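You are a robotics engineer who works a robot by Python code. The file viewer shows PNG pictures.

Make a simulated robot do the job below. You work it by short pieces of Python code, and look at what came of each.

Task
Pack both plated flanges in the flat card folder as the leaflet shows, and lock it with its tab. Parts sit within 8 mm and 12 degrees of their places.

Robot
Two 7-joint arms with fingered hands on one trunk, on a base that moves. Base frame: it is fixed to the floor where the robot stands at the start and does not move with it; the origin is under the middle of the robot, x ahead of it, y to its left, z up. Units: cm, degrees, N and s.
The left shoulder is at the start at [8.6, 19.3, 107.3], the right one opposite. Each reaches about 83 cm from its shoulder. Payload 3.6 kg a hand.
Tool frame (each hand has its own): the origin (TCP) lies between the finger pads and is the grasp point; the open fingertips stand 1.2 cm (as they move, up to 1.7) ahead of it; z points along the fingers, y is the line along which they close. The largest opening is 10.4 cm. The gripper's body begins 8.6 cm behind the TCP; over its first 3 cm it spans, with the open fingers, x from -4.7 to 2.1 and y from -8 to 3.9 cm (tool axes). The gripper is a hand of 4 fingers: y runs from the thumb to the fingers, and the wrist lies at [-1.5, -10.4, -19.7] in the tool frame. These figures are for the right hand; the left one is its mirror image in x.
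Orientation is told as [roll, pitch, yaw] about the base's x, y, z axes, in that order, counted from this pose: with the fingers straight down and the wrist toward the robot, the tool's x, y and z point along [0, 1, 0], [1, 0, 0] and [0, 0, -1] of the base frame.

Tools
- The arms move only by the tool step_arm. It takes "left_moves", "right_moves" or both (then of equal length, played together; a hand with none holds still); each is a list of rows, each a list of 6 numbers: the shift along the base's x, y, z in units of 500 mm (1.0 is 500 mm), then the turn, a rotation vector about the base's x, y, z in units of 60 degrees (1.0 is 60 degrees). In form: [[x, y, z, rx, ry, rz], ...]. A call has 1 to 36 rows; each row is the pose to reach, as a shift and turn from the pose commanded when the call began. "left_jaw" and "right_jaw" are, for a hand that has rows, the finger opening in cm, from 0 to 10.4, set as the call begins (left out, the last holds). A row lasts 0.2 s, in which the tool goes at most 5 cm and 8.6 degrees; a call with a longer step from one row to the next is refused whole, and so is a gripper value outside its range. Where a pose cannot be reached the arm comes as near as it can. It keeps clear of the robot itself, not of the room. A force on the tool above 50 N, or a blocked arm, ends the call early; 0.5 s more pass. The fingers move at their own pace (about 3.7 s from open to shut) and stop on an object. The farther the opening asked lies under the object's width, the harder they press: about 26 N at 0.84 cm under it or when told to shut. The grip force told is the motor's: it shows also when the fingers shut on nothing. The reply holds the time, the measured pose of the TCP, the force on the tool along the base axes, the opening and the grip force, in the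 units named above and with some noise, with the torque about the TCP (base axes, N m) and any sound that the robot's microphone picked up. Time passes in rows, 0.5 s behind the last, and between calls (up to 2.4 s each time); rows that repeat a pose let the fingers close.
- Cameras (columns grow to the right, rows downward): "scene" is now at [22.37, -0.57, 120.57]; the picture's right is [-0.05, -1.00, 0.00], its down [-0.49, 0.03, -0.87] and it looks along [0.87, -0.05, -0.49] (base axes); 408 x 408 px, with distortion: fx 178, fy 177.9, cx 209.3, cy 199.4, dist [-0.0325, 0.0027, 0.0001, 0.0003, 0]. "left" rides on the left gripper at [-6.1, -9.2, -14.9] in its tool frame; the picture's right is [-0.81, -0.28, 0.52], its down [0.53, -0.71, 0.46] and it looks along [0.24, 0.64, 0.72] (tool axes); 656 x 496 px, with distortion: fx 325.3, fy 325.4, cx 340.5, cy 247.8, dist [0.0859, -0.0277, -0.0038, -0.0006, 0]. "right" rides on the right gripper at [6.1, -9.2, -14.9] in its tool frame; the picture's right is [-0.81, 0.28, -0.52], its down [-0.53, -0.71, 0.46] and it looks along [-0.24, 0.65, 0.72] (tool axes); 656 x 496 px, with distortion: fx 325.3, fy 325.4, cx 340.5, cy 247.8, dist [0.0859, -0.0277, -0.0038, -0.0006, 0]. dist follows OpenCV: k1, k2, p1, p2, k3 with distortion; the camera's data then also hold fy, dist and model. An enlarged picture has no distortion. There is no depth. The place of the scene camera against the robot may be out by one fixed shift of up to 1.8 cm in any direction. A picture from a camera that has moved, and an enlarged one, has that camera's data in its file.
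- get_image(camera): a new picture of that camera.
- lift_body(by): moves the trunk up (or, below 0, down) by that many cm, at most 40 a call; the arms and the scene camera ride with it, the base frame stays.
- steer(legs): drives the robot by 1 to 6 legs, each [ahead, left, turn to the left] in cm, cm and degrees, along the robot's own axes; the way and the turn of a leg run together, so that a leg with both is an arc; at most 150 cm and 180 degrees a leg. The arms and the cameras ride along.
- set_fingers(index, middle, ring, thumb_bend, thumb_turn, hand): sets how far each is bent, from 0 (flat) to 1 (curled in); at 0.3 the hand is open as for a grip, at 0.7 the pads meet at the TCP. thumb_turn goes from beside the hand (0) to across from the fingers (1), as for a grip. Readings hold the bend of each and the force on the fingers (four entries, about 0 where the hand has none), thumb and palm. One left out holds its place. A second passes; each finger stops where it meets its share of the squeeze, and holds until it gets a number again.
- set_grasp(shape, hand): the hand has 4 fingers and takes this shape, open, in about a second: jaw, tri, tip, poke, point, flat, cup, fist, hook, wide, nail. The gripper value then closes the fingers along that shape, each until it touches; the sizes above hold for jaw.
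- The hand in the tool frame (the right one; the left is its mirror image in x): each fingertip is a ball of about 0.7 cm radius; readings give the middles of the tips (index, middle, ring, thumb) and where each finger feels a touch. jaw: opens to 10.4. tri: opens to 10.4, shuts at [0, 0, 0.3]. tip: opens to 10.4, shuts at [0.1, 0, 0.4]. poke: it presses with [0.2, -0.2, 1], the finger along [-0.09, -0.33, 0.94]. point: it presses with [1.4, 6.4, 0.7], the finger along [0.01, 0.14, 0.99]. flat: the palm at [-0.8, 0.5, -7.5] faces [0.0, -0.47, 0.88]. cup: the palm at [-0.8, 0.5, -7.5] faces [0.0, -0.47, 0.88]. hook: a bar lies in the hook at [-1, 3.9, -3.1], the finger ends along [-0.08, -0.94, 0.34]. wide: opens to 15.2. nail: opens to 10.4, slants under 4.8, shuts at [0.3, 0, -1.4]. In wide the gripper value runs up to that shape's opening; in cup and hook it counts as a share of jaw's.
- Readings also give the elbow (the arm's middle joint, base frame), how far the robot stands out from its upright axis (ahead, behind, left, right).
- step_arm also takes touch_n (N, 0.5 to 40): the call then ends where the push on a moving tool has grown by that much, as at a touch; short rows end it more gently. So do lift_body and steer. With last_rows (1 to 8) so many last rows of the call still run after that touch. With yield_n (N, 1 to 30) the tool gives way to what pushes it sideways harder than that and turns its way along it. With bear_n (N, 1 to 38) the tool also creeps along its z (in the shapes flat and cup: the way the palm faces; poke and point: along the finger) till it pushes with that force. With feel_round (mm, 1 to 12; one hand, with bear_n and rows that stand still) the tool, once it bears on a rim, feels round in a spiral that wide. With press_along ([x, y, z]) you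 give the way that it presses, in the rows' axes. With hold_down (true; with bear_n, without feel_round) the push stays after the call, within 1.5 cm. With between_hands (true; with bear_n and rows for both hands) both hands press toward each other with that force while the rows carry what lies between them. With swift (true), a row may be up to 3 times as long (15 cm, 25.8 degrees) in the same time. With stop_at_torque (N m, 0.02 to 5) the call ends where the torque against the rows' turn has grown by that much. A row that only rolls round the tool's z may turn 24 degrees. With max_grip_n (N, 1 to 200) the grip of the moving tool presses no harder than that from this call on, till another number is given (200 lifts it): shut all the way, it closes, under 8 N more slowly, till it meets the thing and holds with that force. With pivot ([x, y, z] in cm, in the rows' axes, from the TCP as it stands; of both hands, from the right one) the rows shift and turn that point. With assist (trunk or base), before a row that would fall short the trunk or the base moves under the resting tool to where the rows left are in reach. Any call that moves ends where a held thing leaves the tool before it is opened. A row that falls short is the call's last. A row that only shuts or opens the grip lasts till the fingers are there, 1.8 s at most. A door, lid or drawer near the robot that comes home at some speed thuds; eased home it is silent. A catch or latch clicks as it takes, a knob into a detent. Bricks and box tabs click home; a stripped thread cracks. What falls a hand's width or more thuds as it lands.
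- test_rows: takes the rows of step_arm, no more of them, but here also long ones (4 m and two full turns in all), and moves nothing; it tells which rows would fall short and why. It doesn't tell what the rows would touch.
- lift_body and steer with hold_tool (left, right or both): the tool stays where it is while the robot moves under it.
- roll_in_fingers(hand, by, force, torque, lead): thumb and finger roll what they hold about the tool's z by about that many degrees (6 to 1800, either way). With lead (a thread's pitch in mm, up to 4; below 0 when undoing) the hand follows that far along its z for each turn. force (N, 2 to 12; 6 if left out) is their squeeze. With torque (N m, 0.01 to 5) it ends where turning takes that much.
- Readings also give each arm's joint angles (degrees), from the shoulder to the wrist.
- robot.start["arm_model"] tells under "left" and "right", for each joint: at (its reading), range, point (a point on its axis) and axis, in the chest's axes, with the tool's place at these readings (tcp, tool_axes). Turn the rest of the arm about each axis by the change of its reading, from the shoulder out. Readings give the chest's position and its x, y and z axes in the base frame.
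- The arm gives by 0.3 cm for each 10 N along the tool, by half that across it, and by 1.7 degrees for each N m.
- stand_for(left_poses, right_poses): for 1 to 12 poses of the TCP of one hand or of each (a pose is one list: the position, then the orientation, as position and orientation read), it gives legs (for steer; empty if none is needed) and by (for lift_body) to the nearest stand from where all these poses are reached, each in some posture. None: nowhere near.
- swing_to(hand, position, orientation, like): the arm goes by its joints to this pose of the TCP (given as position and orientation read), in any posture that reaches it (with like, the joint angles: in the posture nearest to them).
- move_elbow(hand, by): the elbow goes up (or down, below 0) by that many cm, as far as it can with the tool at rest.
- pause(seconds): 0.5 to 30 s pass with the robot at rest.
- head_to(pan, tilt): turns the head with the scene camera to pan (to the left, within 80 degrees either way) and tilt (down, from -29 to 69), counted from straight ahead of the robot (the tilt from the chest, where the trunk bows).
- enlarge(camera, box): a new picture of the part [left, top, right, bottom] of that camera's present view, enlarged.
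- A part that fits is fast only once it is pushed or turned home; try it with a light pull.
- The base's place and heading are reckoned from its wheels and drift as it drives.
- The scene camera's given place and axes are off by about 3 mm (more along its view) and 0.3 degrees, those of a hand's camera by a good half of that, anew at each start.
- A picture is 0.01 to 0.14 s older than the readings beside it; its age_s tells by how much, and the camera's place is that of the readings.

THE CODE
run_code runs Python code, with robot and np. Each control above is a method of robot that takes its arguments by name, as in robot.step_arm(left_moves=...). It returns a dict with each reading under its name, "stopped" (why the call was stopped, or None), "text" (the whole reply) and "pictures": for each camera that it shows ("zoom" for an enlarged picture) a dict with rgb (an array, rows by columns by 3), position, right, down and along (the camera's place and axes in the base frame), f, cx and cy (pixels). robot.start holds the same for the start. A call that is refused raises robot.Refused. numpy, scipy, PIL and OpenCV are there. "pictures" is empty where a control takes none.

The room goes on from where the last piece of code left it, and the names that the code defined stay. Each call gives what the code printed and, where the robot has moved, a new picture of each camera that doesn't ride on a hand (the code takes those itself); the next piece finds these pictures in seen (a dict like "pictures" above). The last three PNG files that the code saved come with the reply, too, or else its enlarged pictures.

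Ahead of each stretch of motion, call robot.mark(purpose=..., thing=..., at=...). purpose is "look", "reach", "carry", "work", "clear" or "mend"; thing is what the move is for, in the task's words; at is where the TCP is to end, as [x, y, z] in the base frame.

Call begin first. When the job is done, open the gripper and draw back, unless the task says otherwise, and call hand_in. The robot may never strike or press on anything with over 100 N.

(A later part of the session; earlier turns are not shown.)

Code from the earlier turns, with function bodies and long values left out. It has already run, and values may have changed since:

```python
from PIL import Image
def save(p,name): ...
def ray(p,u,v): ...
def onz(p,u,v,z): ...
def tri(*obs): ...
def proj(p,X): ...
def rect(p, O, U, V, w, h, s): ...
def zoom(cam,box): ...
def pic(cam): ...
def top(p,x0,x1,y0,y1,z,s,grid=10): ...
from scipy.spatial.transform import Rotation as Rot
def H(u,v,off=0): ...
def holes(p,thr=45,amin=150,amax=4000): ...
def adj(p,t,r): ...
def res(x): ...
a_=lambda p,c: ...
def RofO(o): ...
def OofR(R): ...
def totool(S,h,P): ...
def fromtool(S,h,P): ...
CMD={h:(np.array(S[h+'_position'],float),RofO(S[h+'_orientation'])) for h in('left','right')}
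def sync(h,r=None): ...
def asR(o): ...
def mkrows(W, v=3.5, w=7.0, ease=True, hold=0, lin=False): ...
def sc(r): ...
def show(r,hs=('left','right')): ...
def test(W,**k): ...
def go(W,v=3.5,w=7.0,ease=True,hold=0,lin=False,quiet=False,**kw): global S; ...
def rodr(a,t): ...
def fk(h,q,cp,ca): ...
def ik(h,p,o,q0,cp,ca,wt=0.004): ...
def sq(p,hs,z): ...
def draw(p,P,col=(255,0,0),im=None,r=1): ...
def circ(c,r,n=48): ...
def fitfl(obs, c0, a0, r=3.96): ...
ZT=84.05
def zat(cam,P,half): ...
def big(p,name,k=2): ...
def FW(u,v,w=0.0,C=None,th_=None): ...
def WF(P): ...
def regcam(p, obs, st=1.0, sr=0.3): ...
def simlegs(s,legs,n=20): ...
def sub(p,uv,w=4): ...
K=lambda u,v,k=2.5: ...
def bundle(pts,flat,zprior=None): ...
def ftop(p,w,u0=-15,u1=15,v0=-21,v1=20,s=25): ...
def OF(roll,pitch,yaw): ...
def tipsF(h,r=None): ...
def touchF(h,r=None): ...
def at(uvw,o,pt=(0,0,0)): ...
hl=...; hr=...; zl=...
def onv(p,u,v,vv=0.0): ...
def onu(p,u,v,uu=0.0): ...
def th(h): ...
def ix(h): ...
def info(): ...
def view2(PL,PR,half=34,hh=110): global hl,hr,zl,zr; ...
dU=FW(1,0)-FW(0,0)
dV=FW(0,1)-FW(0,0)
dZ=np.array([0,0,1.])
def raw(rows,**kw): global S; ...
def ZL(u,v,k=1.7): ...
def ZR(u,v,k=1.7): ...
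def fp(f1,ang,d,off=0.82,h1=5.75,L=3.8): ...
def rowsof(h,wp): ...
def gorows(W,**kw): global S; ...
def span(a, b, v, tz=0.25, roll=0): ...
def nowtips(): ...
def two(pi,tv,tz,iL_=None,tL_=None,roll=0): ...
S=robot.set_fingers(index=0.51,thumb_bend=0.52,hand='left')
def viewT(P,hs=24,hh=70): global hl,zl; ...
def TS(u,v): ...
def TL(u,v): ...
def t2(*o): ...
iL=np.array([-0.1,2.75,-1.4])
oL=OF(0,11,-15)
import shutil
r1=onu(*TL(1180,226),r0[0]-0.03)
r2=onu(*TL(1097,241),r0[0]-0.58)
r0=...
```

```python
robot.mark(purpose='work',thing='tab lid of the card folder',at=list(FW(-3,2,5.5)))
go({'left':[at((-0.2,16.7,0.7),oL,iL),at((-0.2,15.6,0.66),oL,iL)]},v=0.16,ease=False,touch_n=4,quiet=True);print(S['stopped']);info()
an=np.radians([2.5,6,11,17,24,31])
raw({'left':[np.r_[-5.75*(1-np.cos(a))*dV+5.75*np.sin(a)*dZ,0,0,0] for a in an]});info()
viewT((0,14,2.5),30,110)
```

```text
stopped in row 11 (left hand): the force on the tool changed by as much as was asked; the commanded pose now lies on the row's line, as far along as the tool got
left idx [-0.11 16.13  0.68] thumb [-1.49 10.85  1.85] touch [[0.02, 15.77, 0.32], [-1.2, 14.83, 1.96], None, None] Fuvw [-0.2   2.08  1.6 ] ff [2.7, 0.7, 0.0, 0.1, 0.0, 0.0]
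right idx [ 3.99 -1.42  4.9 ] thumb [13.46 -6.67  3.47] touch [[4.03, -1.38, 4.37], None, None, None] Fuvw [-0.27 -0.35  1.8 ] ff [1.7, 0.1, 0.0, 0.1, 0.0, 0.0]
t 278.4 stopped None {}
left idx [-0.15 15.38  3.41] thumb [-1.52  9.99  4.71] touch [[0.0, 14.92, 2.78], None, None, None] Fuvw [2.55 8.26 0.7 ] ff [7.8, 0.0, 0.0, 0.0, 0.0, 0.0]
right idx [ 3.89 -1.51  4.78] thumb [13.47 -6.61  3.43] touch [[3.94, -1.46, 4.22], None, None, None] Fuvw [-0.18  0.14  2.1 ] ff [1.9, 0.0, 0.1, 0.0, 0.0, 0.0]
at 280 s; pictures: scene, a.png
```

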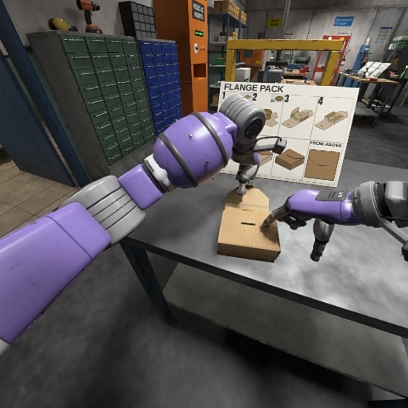

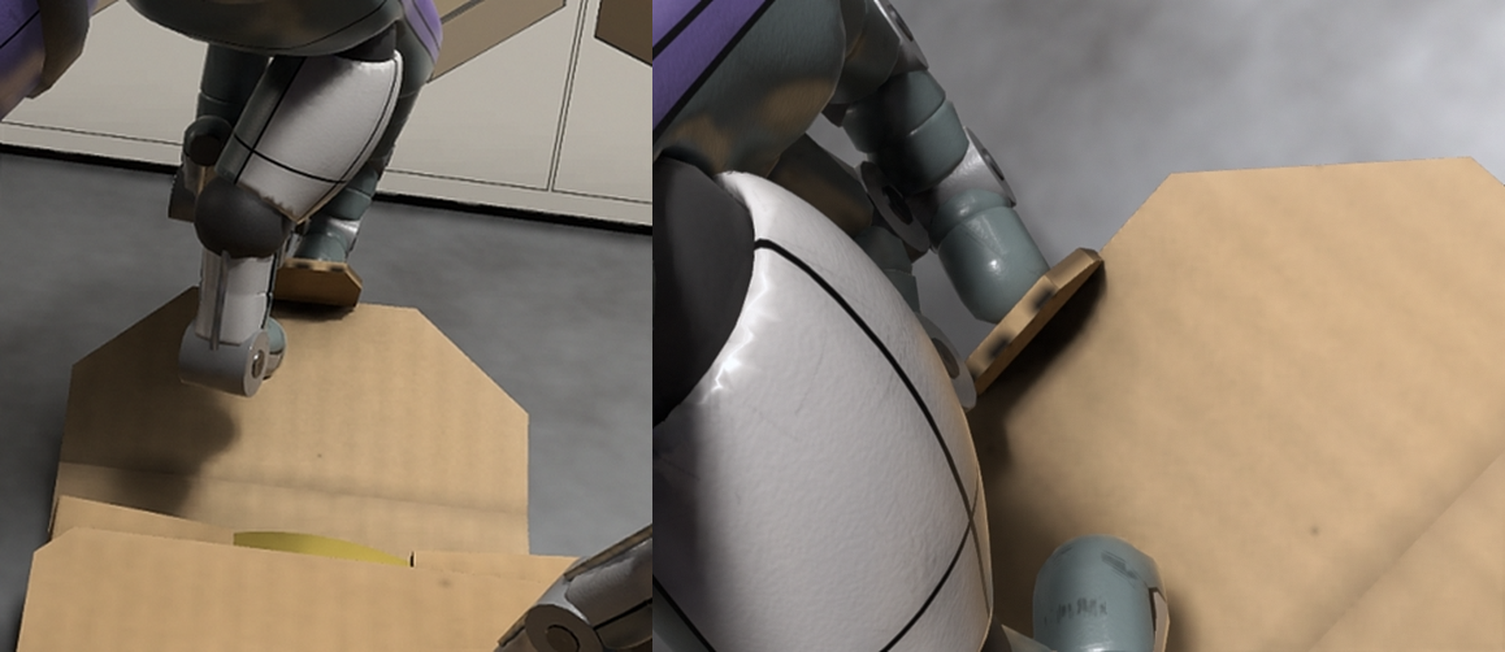

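```python
def cmdtip(h='left',k=0): return nowtips()[0 if h=='left' else 1][k]
def rel(h,steps,pt,**kw):
    # steps: (du,dv,dz,ori) of tool point pt relative to present command
    R_=CMD[h][1];rows=[]
    for du,dv,dz,o in steps:
        Rn=R_ if o is None else asR(o)
        rows.append(np.r_[du*dU+dv*dV+dz*dZ+R_@pt-Rn@pt,Rot.from_matrix(Rn@R_.T).as_rotvec(degrees=True)])
    return rows
st=[]
for a,r,y in [(19,10.3,-15),(24,10.33,-15),(30,10.3,-16),(37,10.22,-18),(44,10.13,-21),(51,10.02,-25),(58,9.9,-29),(64,9.8,-33)]:
    st.append((0,5.06+r*np.cos(np.radians(a))-14.92,0.16+r*np.sin(np.radians(a))-2.78,OF(0,11,y)))
rows=rel('left',st,iL);print(robot.test_rows(left_moves=sc(np.array(rows)))['text'])
raw({'left':rows});info();print(S['left_joint angles'])
viewT((0,7,6.5),40,150)
Image.fromarray(np.hstack([pic('left')['rgb'],pic('right')['rgb']])).save('b.png')
```

```text
every row is in reach
left fingertips at the last pose, as now bent (base frame): [[86.4, -16.4, 93.7], [84.5, -18.2, 97.6], [83.0, -17.7, 98.5], [84.3, -21.3, 94.9]]
t 284.8 stopped None {}
left idx [-0.15  9.41  9.67] thumb [-3.14  4.99 10.88] touch [] Fuvw [ 0.9  -0.08  0.4 ] ff [0.0, 0.1, 0.1, 0.1, 0.0, 0.0]
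right idx [ 4.02 -1.51  4.82] thumb [13.48 -6.69  3.47] touch [[4.04, -1.52, 4.32], None, None, None] Fuvw [-0.08 -0.39  1.6 ] ff [1.7, 0.0, 0.0, 0.1, 0.0, 0.1]
[105.5, 15.5, -48.2, 86.6, 55.8, -99.2, 19.1]
at 288 s; pictures: scene, a.png, b.png
```

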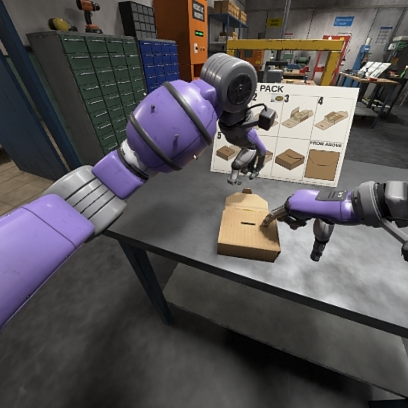

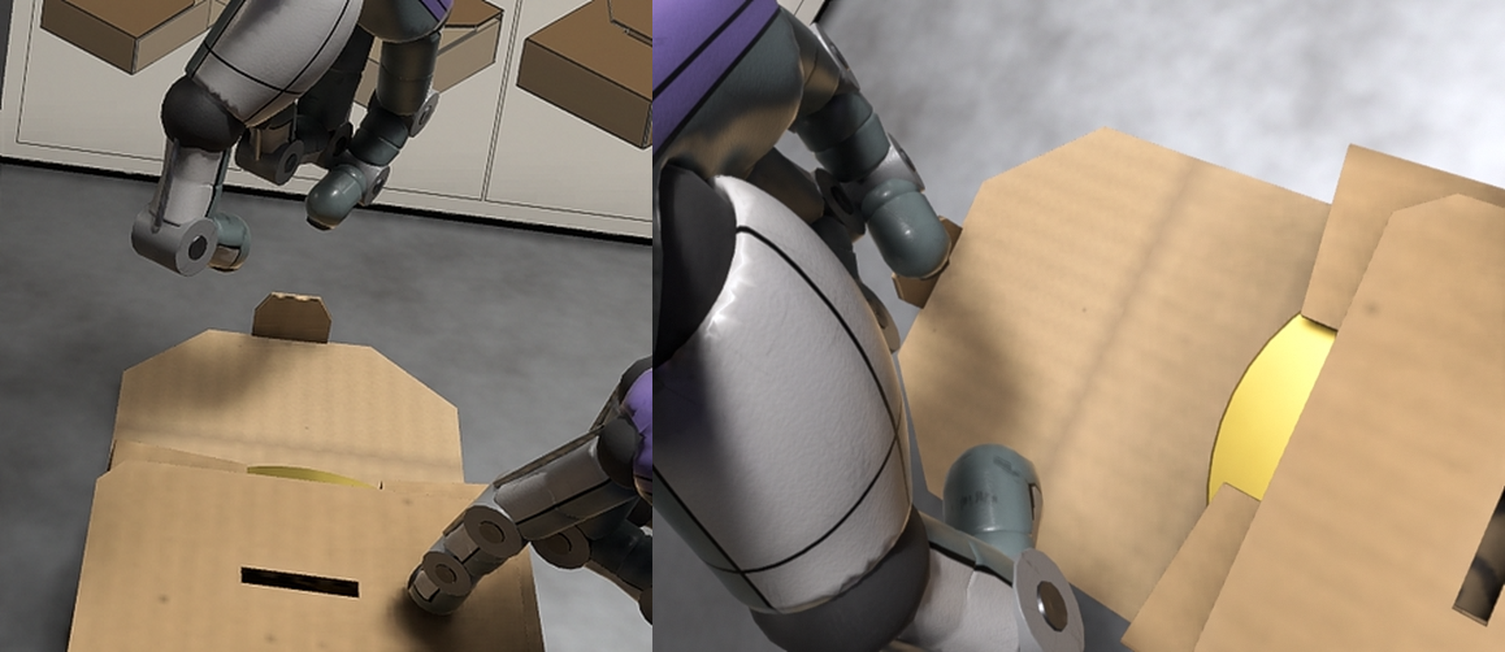

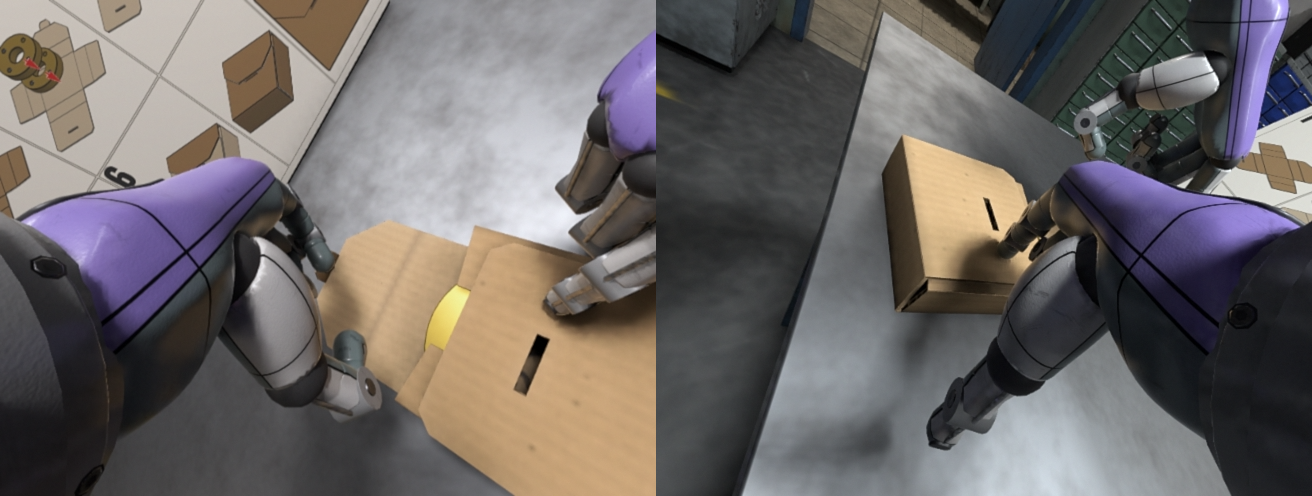

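```python
print('endR',t2(TS(369,346),TL(984,182)),'shR',t2(TS(457,407),TL(1105,127)),'slotL near',t2(TS(241,583),TL(1486,627)),'slotL far',t2(TS(243,568),TL(1452,609)))
print('flapR corner',t2(TS(381,482),TL(1303,316)))
print('lid corner',t2(TS(116,461),TL(1197,640)))
# PnP of the lid in the left camera
pl=pic('left');zz=zoom('left',[300,200,580,412]);big(zz,'a.png',1.8)
zq=zat('scene',FW(0,3,3),42);big(zq,'b.png',2.4)
```

```text
endR (array([ 2.58, 15.35, -0.23]), [0.18, 0.18]) shR (array([ 5.69, 12.27, -0.08]), [0.16, 0.16]) slotL near (array([-1.45, -1.76,  4.02]), [0.08, 0.08]) slotL far (array([-1.46, -1.17,  4.  ]), [0.06, 0.06])
flapR corner (array([2.43, 3.73, 3.53]), [0.14, 0.14])
lid corner (array([-5.19,  2.76,  3.51]), [0.49, 0.49])
at 292 s; pictures: a.png, b.png
```

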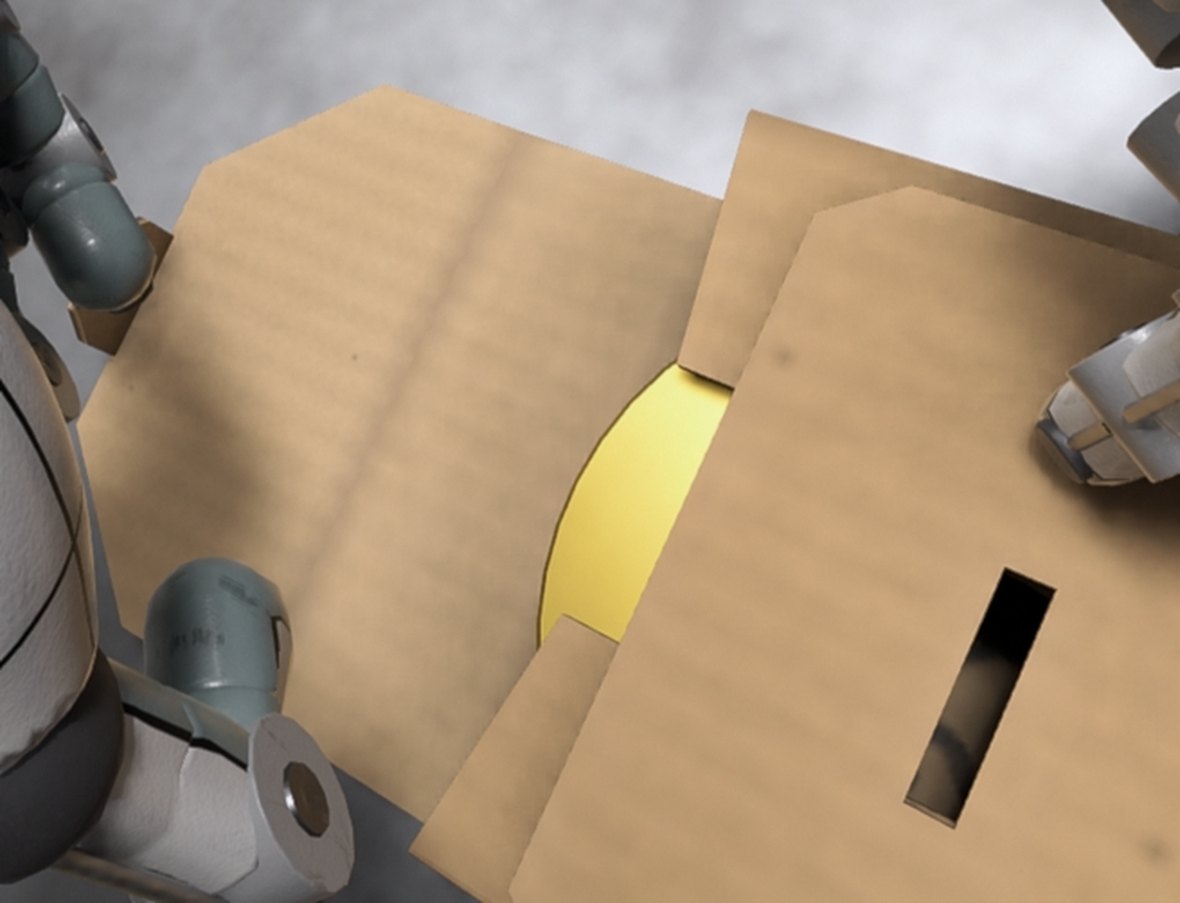

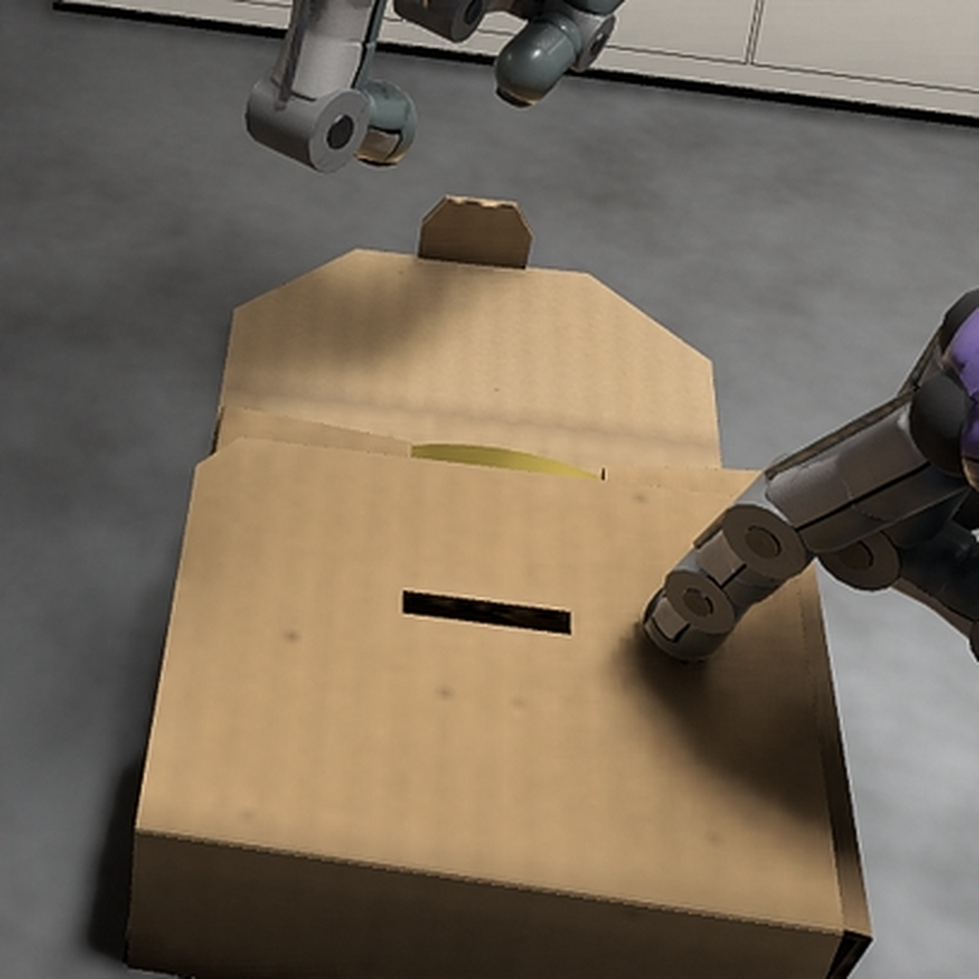

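```python
a=WF(onz(zz,*K(173,236,1.8),ZT+.32));b=WF(onz(zz,*K(114,356,1.8),ZT+.32));print(a,b,WF(onz(a_(zq,'s'),*K(527,268,2.4),ZT+.32)),WF(onz(a_(zq,'s'),*K(419,258,2.4),ZT+.32)))
tb=(a+b)/2+[0,0.25,0];print(tb)
mid=np.array([-0.2,0,-1.43]);oL=OF(0,4,-8);sync('left')
robot.mark(purpose='mend',thing='tab lid of the card folder',at=list(at((tb[0],tb[1],1.5),oL,mid)[0]))
pr0=CMD['right'][0]
W={'left':[at((-0.8,11.5,8),OF(0,8,-20),mid),at((tb[0],tb[1],4.2),oL,mid),at((tb[0],tb[1],1.45),oL,mid)],'right':[(pr0-0.5*dV+0.15*dU,None),(pr0-1.0*dV+0.3*dU,None),(pr0-1.0*dV+0.3*dU,None)]}
if test(W,v=1.5):
    go(W,v=1.5,left_jaw=2.2,quiet=True);print(S['stopped']);info()
viewT((0,14.5,1.5));zq=zat('scene',FW(0,-1,3),42);big(np.hstack([zq['rgb'],pic('right')['rgb'][60:468,120:528]]),'b.png',1.8)
```

```text
[ 1.07 14.89  0.32] [-1.74 14.77  0.32] [ 0.81 14.46  0.32] [-1.99 14.27  0.32]
[-0.33 15.08  0.32]
9 rows: every row is in reach
left fingertips at the last pose, as now bent (base frame): [[85.0, -8.2, 85.3], [84.0, -11.1, 88.8], [82.4, -11.4, 89.7], [85.2, -13.7, 85.8]]
right fingertips at the last pose, as now bent (base frame): [[93.0, -27.3, 88.9], [99.1, -28.2, 93.1], [100.0, -26.8, 93.9], [103.3, -30.6, 87.5]]
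None
left idx [ 0.02 16.97  1.27] thumb [-0.34 13.19  1.81] touch [] Fuvw [-0.57  0.21  0.4 ] ff [0.0, 0.0, 0.0, 0.0, 0.0, 0.0]
right idx [ 4.41 -2.59  4.85] thumb [13.87 -7.76  3.4 ] touch [[4.39, -2.48, 4.22], None, None, None] Fuvw [-0.16  1.25  2.3 ] ff [2.5, 0.0, 0.0, 0.0, 0.1, 0.1]
at 299 s; pictures: scene, a.png, b.png
```

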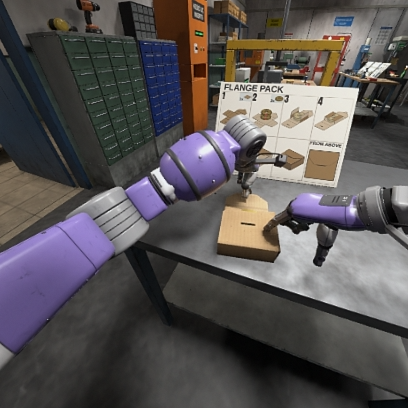

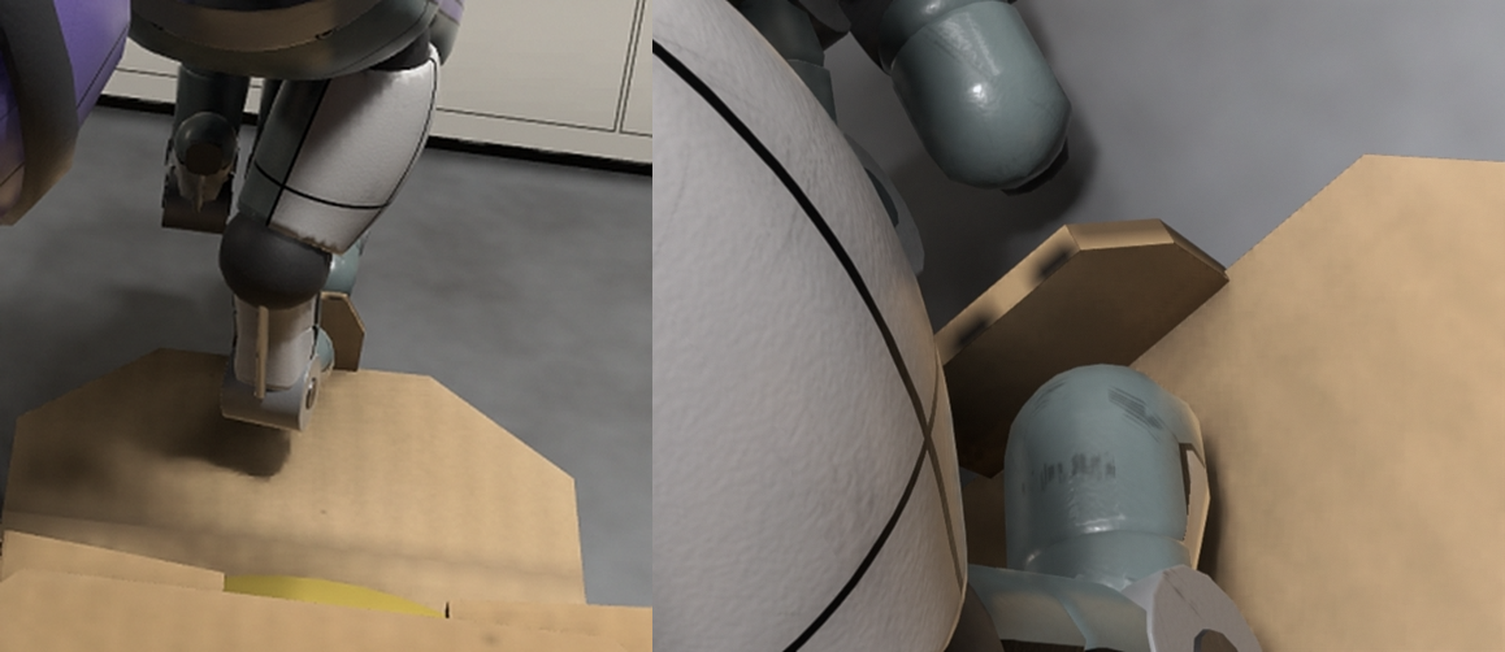

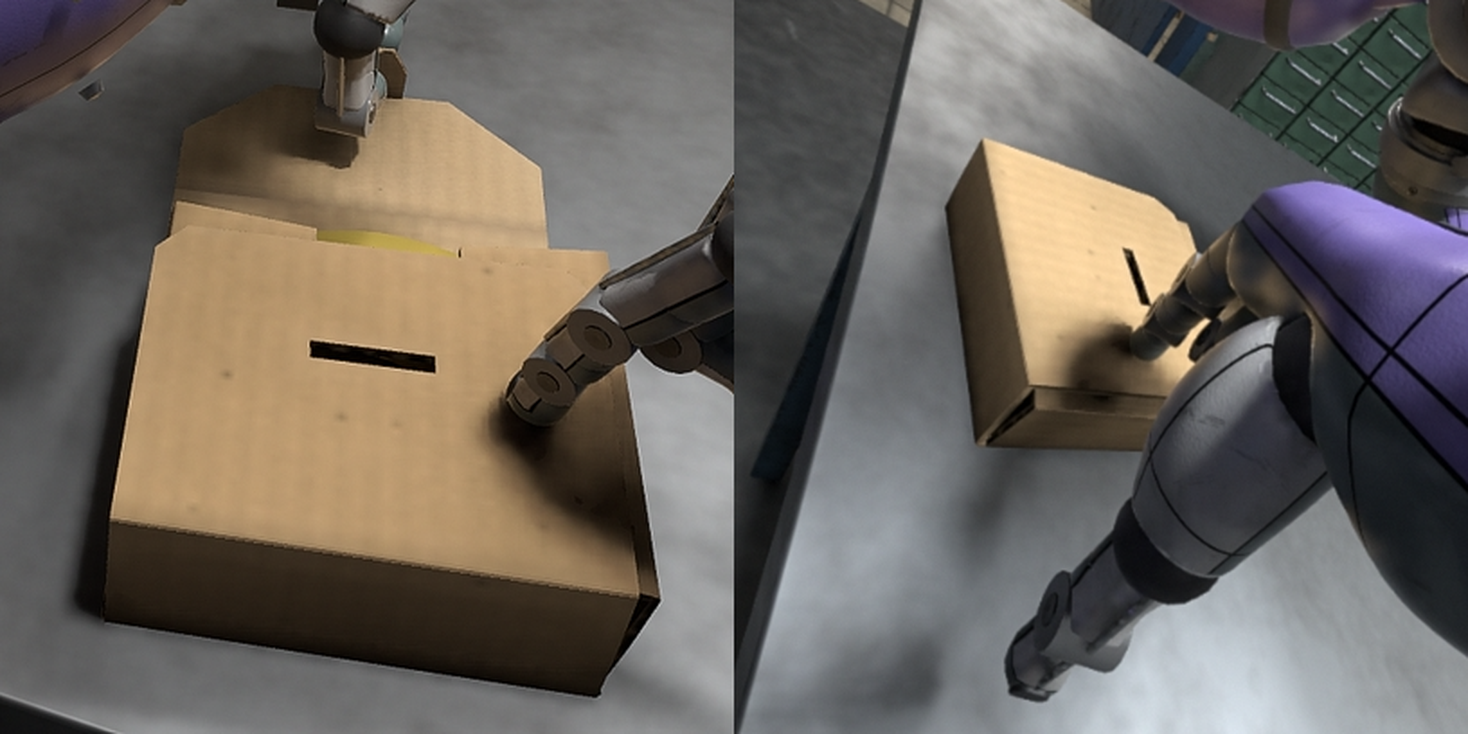

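```python
oL=OF(0,0,-8)
go({'left':[at((tb[0]-0.1,tb[1]+0.05,1.3),oL,mid)]},hold=4,left_jaw=0,max_grip_n=3,quiet=True);print(S['stopped'],S['left_width'],S['left_grip_force']);info()
viewT((0,14.5,1.5));shutil.copy('a.png','b.png')
if min(S['left_finger forces'][0],S['left_finger forces'][4])>0.8:
    wp=[]
    for th_ in (3,8,14,21,28,35,41,46):
        al=np.radians(90+0.5*th_);a=np.radians(th_)
        wp.append(at((tb[0]-0.1,tb[1]+0.05-10.2+(10.2-0.1*th_/46)*np.cos(a)+1.15*np.cos(al),0.15+(10.2-0.1*th_/46)*np.sin(a)+1.15*np.sin(al)),OF(0,-th_*0.17,-8-th_*0.15),mid))
    gorows({'left':wp});info();print(S['left_joint angles'],WF(pic('left')['position']))
    viewT((0,11,7),30,110)
```

```text
None 0.24 2.6
left idx [ 0.08 15.63  1.3 ] thumb [-0.32 13.94  1.45] touch [[0.02, 15.06, 1.36], None, None, [-0.63, 14.54, 0.59]] Fuvw [ 0.22 -1.98  0.3 ] ff [0.9, 0.0, 0.1, 0.1, 2.3, 0.0]
right idx [ 4.24 -2.57  4.91] thumb [13.9  -7.77  3.39] touch [[4.36, -2.52, 4.3], None, None, None] Fuvw [0.14 0.69 2.8 ] ff [1.8, 0.1, 0.0, 0.1, 0.0, 0.1]
t 307.1 stopped None {}
left idx [ 0.01 12.09  8.5 ] thumb [-0.51 10.4   8.49] touch [[0.24, 11.53, 7.91], None, None, [-0.49, 11.11, 8.69]] Fuvw [2.93 3.5  0.7 ] ff [5.0, 0.0, 0.0, 0.0, 2.2, 0.1]
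right idx [ 4.36 -2.57  4.76] thumb [13.88 -7.76  3.39] touch [[4.33, -2.51, 4.23], None, None, None] Fuvw [-0.84 -0.14  2.4 ] ff [2.4, 0.0, 0.1, 0.1, 0.1, 0.0]
[99.2, 18.0, -52.4, 95.6, 34.5, -85.9, 41.0] [ 2.54 -0.67 20.73]
at 310 s; pictures: scene, b.png, a.png
```

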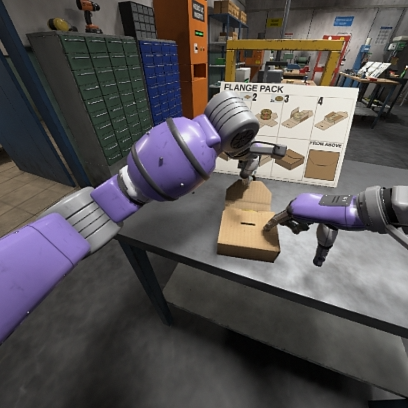

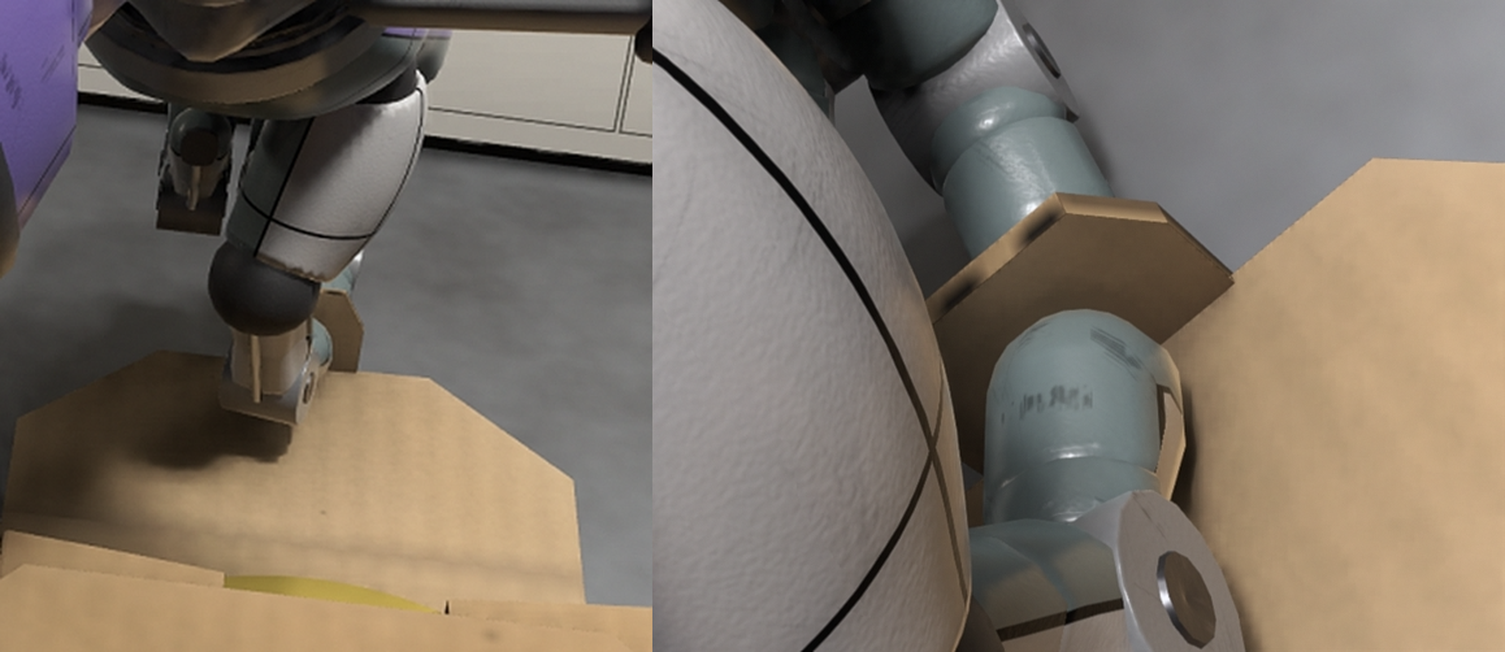

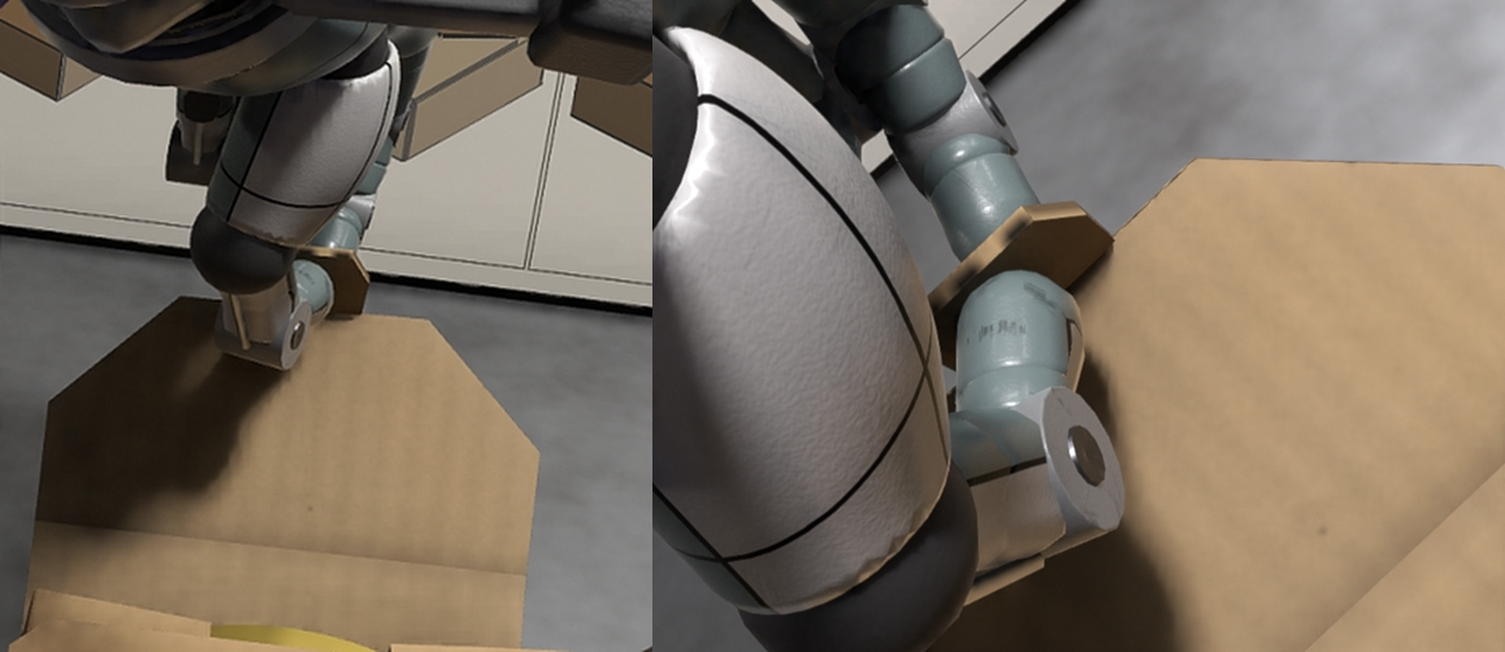

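```python
for nm,uv,uu in [('end',(429,321),2.45),('sh',(539,453),5.5),('c2',(526,575),5.6),('root',(363,314),0.85),('tip',(354,252),0.35)]:print(nm,onu(*TS(*uv),uu))
print(t2(TS(429,321),TL(1197,158)),t2(TS(363,314),TL(1112,240)),t2(TS(354,252),TL(1031,221)),t2(TS(539,453),TL(1498,168)))
```

```text
end [ 2.45 10.92  7.61]
sh [5.5  9.58 5.12]
c2 [5.6  7.64 2.88]
root [ 0.85 10.42  7.91]
tip [ 0.35 10.23  9.7 ]
(array([ 2.73, 12.27,  6.69]), [0.11, 0.11]) (array([ 1.05, 12.09,  6.79]), [0.06, 0.06]) (array([ 0.53, 11.45,  8.89]), [0.1, 0.1]) (array([5.71, 9.89, 4.9 ]), [0.15, 0.15])
at 310 s; pictures: none, as the robot has not moved
```

```python
m0=WF(CMD['left'][0]+CMD['left'][1]@mid);print(m0)
wp=[at(m0+[0,a,b],OF(0,pi,y),mid) for a,b,pi,y in [(-0.4,0.4,-11,-16),(-0.9,0.85,-15,-17),(-1.4,1.25,-19,-18),(-1.9,1.5,-22,-19)]]
gorows({'left':wp});info();print(S['left_joint angles'],WF(pic('left')['position']))
viewT((0,9,7),36,130)
```

```text
[-0.43 11.5   8.47]
t 312.9 stopped None {}
left idx [ 0.12 10.08 10.14] thumb [-0.5   8.48  9.71] touch [[0.4, 9.53, 9.46], None, None, [-0.49, 9.07, 10.07]] Fuvw [0.21 1.08 0.  ] ff [4.1, 0.0, 0.1, 0.0, 2.5, 0.0]
right idx [ 4.3 -2.5  4.9] thumb [13.87 -7.76  3.37] touch [[4.35, -2.56, 4.3], None, None, None] Fuvw [-0.83  1.49  2.  ] ff [2.1, 0.1, 0.0, 0.1, 0.1, 0.0]
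[92.8, 24.3, -51.8, 109.8, 26.0, -77.7, 43.2] [ 0.78 -5.15 19.2 ]
at 315 s; pictures: scene, a.png
```

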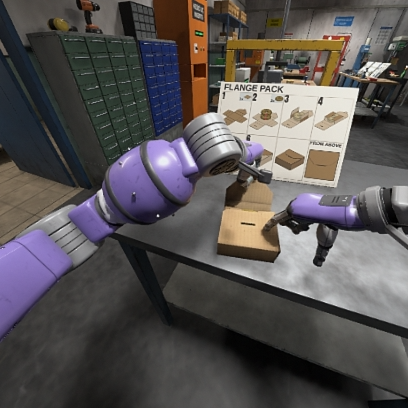

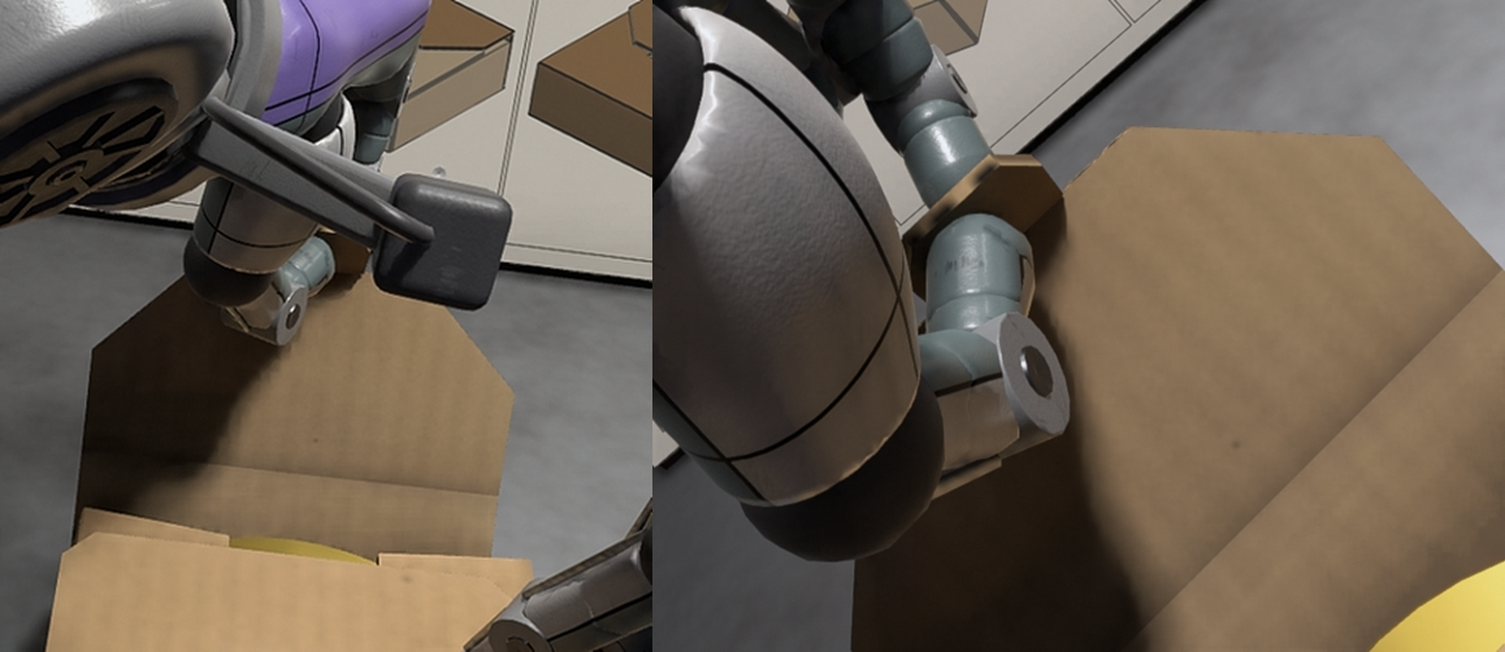

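```python
m0=WF(CMD['left'][0]+CMD['left'][1]@mid)
gorows({'left':[at(m0+[0,a,b],OF(0,pi,-19),mid) for a,b,pi in [(0.3,-0.1,-21),(0.8,-0.2,-19),(1.4,-0.1,-16),(2.0,0.1,-13)]]},left_jaw=4.0,max_grip_n=200)
iL=np.array([-0.15,2.72,-1.4])
go({'left':[at((-1.5,16,10),OF(0,-2,-18),iL),at((-3.4,17.2,7),OF(0,8,-15),iL)]},v=1.5,w=5,quiet=True);print(S['stopped']);info()
viewT((-1,13,4.5),34,120)
```

```text
t 318.7 stopped None {}
None
left idx [-3.49 17.14  7.04] thumb [-4.87 11.8   7.93] touch [] Fuvw [-0.57 -0.3   0.2 ] ff [0.0, 0.0, 0.0, 0.0, 0.0, 0.1]
right idx [ 4.25 -2.56  4.91] thumb [13.87 -7.78  3.38] touch [[4.21, -2.48, 4.39], None, None, None] Fuvw [-0.    0.51  2.1 ] ff [1.9, 0.0, 0.1, 0.0, 0.0, 0.0]
at 323 s; pictures: scene, a.png
```

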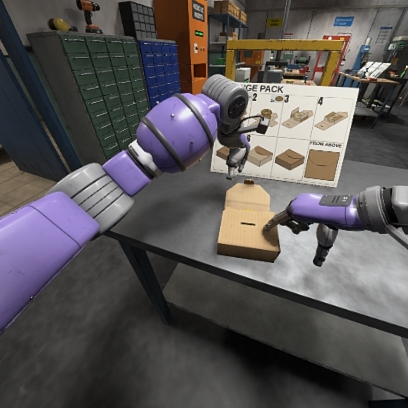

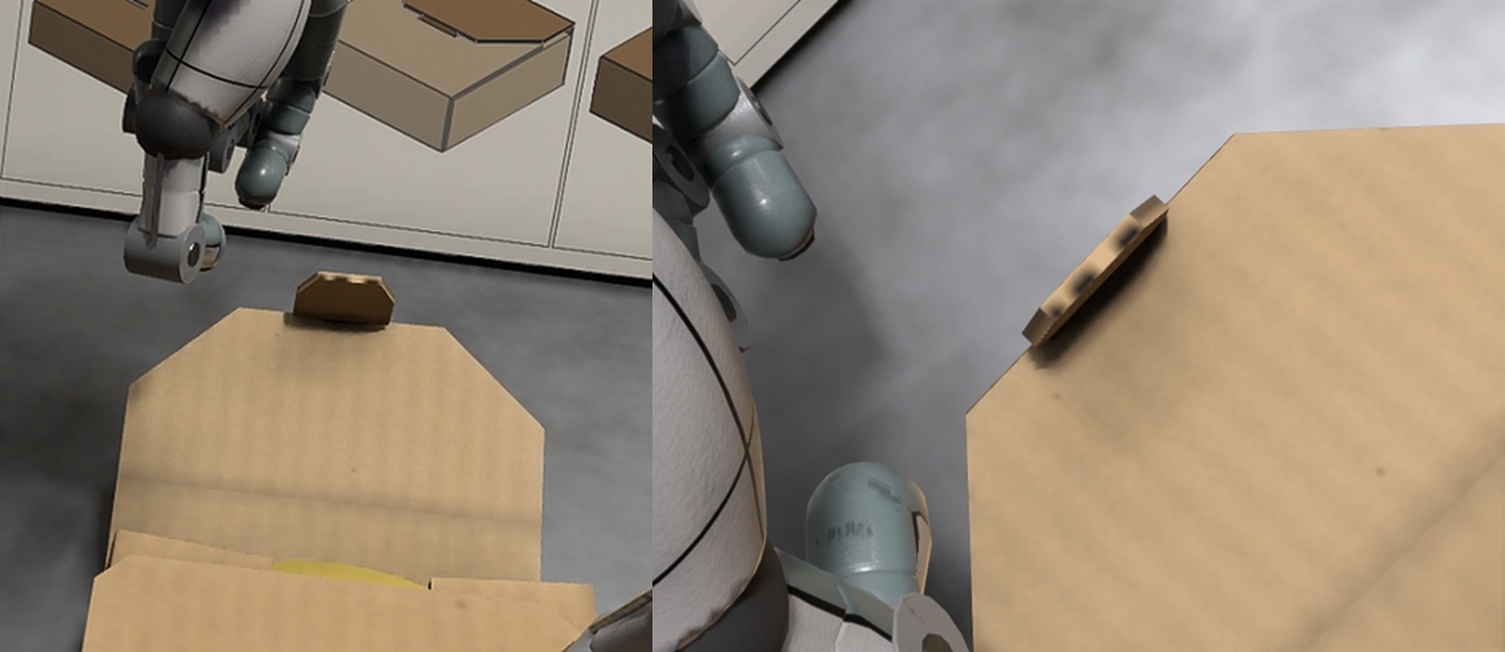

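```python
def oncyl(ob,c,r,z0=0.5,z1=10):
    zs=np.linspace(z0,z1,600);o,d=ray(*ob);P=WF(o+d*((ZT+zs-o[2])/d[2])[:,None]);e=np.hypot(P[:,1]-c[0],P[:,2]-c[1])-r
    return [P[i].round(2) for i in np.where(np.diff(np.sign(e)))[0]]
print(oncyl(TL(1233,134),(4.95,.16),10.15),oncyl(TL(966,414),(4.75,.16),10.15),oncyl(TS(444,328),(4.4,.16),10.15),oncyl(TS(240,308),(4.15,.16),10.15))
print(t2(TS(444,328),TL(1233,134)),t2(TS(240,308),TL(966,414)))
o,d=ray(*TL(1098,272));dd=WF(o+d)-WF(o);print('tab abs',np.degrees(np.arctan2(-dd[2],-dd[1])),WF(o))
```

```text
[array([ 3.29, 15.05,  1.23]), array([ 2.36, 12.65,  6.76])] [array([-4.  , 14.87,  0.94]), array([-2.96, 12.42,  6.8 ])] [array([ 2.43, 13.52,  4.62])] [array([-3.56, 13.27,  4.61])]
(array([ 2.58, 13.57,  4.61]), [0.14, 0.14]) (array([-3.47, 13.42,  4.48]), [0.1, 0.1])
tab abs 113.16710566793921 [-0.23  5.99 22.18]
at 323 s; pictures: none, as the robot has not moved
```

```python
robot.mark(purpose='work',thing='tab lid of the card folder',at=list(at((-2.7,0.6,5.4),OF(0,3,-35),iL)[0]))
pp=[((-3.1,15.9,4.4),9,-15),((-2.95,14.6,3.2),9,-15),((-2.9,13.1,3.45),9,-15),((-2.85,11.8,5.75),6,-15),((-2.8,9.5,7.9),2,-17),((-2.7,6.7,9.1),0,-20)]
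W={'left':[at(p,OF(0,pi,y),iL) for p,pi,y in pp]}
go(W,v=1.3,w=4,quiet=True);print(S['stopped']);info()
if S['left_finger forces'][0]>0.25:
    pp=[((-2.65,4.2,9.45),0,-25),((-2.6,2.6,8.85),1,-30),((-2.55,1.5,7.85),2,-34)]
    go({'left':[at(p,OF(0,pi,y),iL) for p,pi,y in pp]},v=0.9,w=3,quiet=True);print(S['stopped']);info();print(S['left_joint angles'])
def view3(P,hs=26,hh=75,hr_=60):
    global zl,hl,hr
    zl=zat('scene',FW(*P),hs);hl=zat('left',FW(*P),hh);hr=zat('right',FW(*P),hr_)
    big(np.hstack([np.array(Image.fromarray(zl['rgb']).resize((502,502),Image.LANCZOS)),hl['rgb']]),'a.png',1.3);big(hr,'b.png',1.3)
view3((0,-1,6),32,100,70)
```

```text
None
left idx [-2.63  6.84  9.14] thumb [-4.55  1.47  9.3 ] touch [[-2.69, 6.18, 9.26], None, None, None] Fuvw [ 0.29  0.45 -1.1 ] ff [1.3, 0.1, 0.0, 0.0, 0.0, 0.0]
right idx [ 4.29 -2.44  4.8 ] thumb [13.86 -7.76  3.4 ] touch [[4.35, -2.49, 4.24], None, None, None] Fuvw [-0.61  0.53  1.8 ] ff [2.3, 0.0, 0.0, 0.0, 0.0, 0.0]
None
left idx [-2.51  1.54  8.06] thumb [-5.57 -3.08  8.26] touch [[-2.35, 1.09, 7.25], None, None, None] Fuvw [0.23 2.2  3.1 ] ff [3.6, 0.0, 0.0, 0.1, 0.0, 0.0]
right idx [ 4.32 -2.55  4.83] thumb [13.88 -7.77  3.36] touch [[4.31, -2.49, 4.3], None, None, None] Fuvw [0.15 1.29 2.5 ] ff [1.9, 0.0, 0.0, 0.0, 0.0, 0.1]
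[94.5, 30.3, -47.6, 117.5, 55.6, -94.6, 32.3]
at 331 s; pictures: scene, a.png, b.png
```

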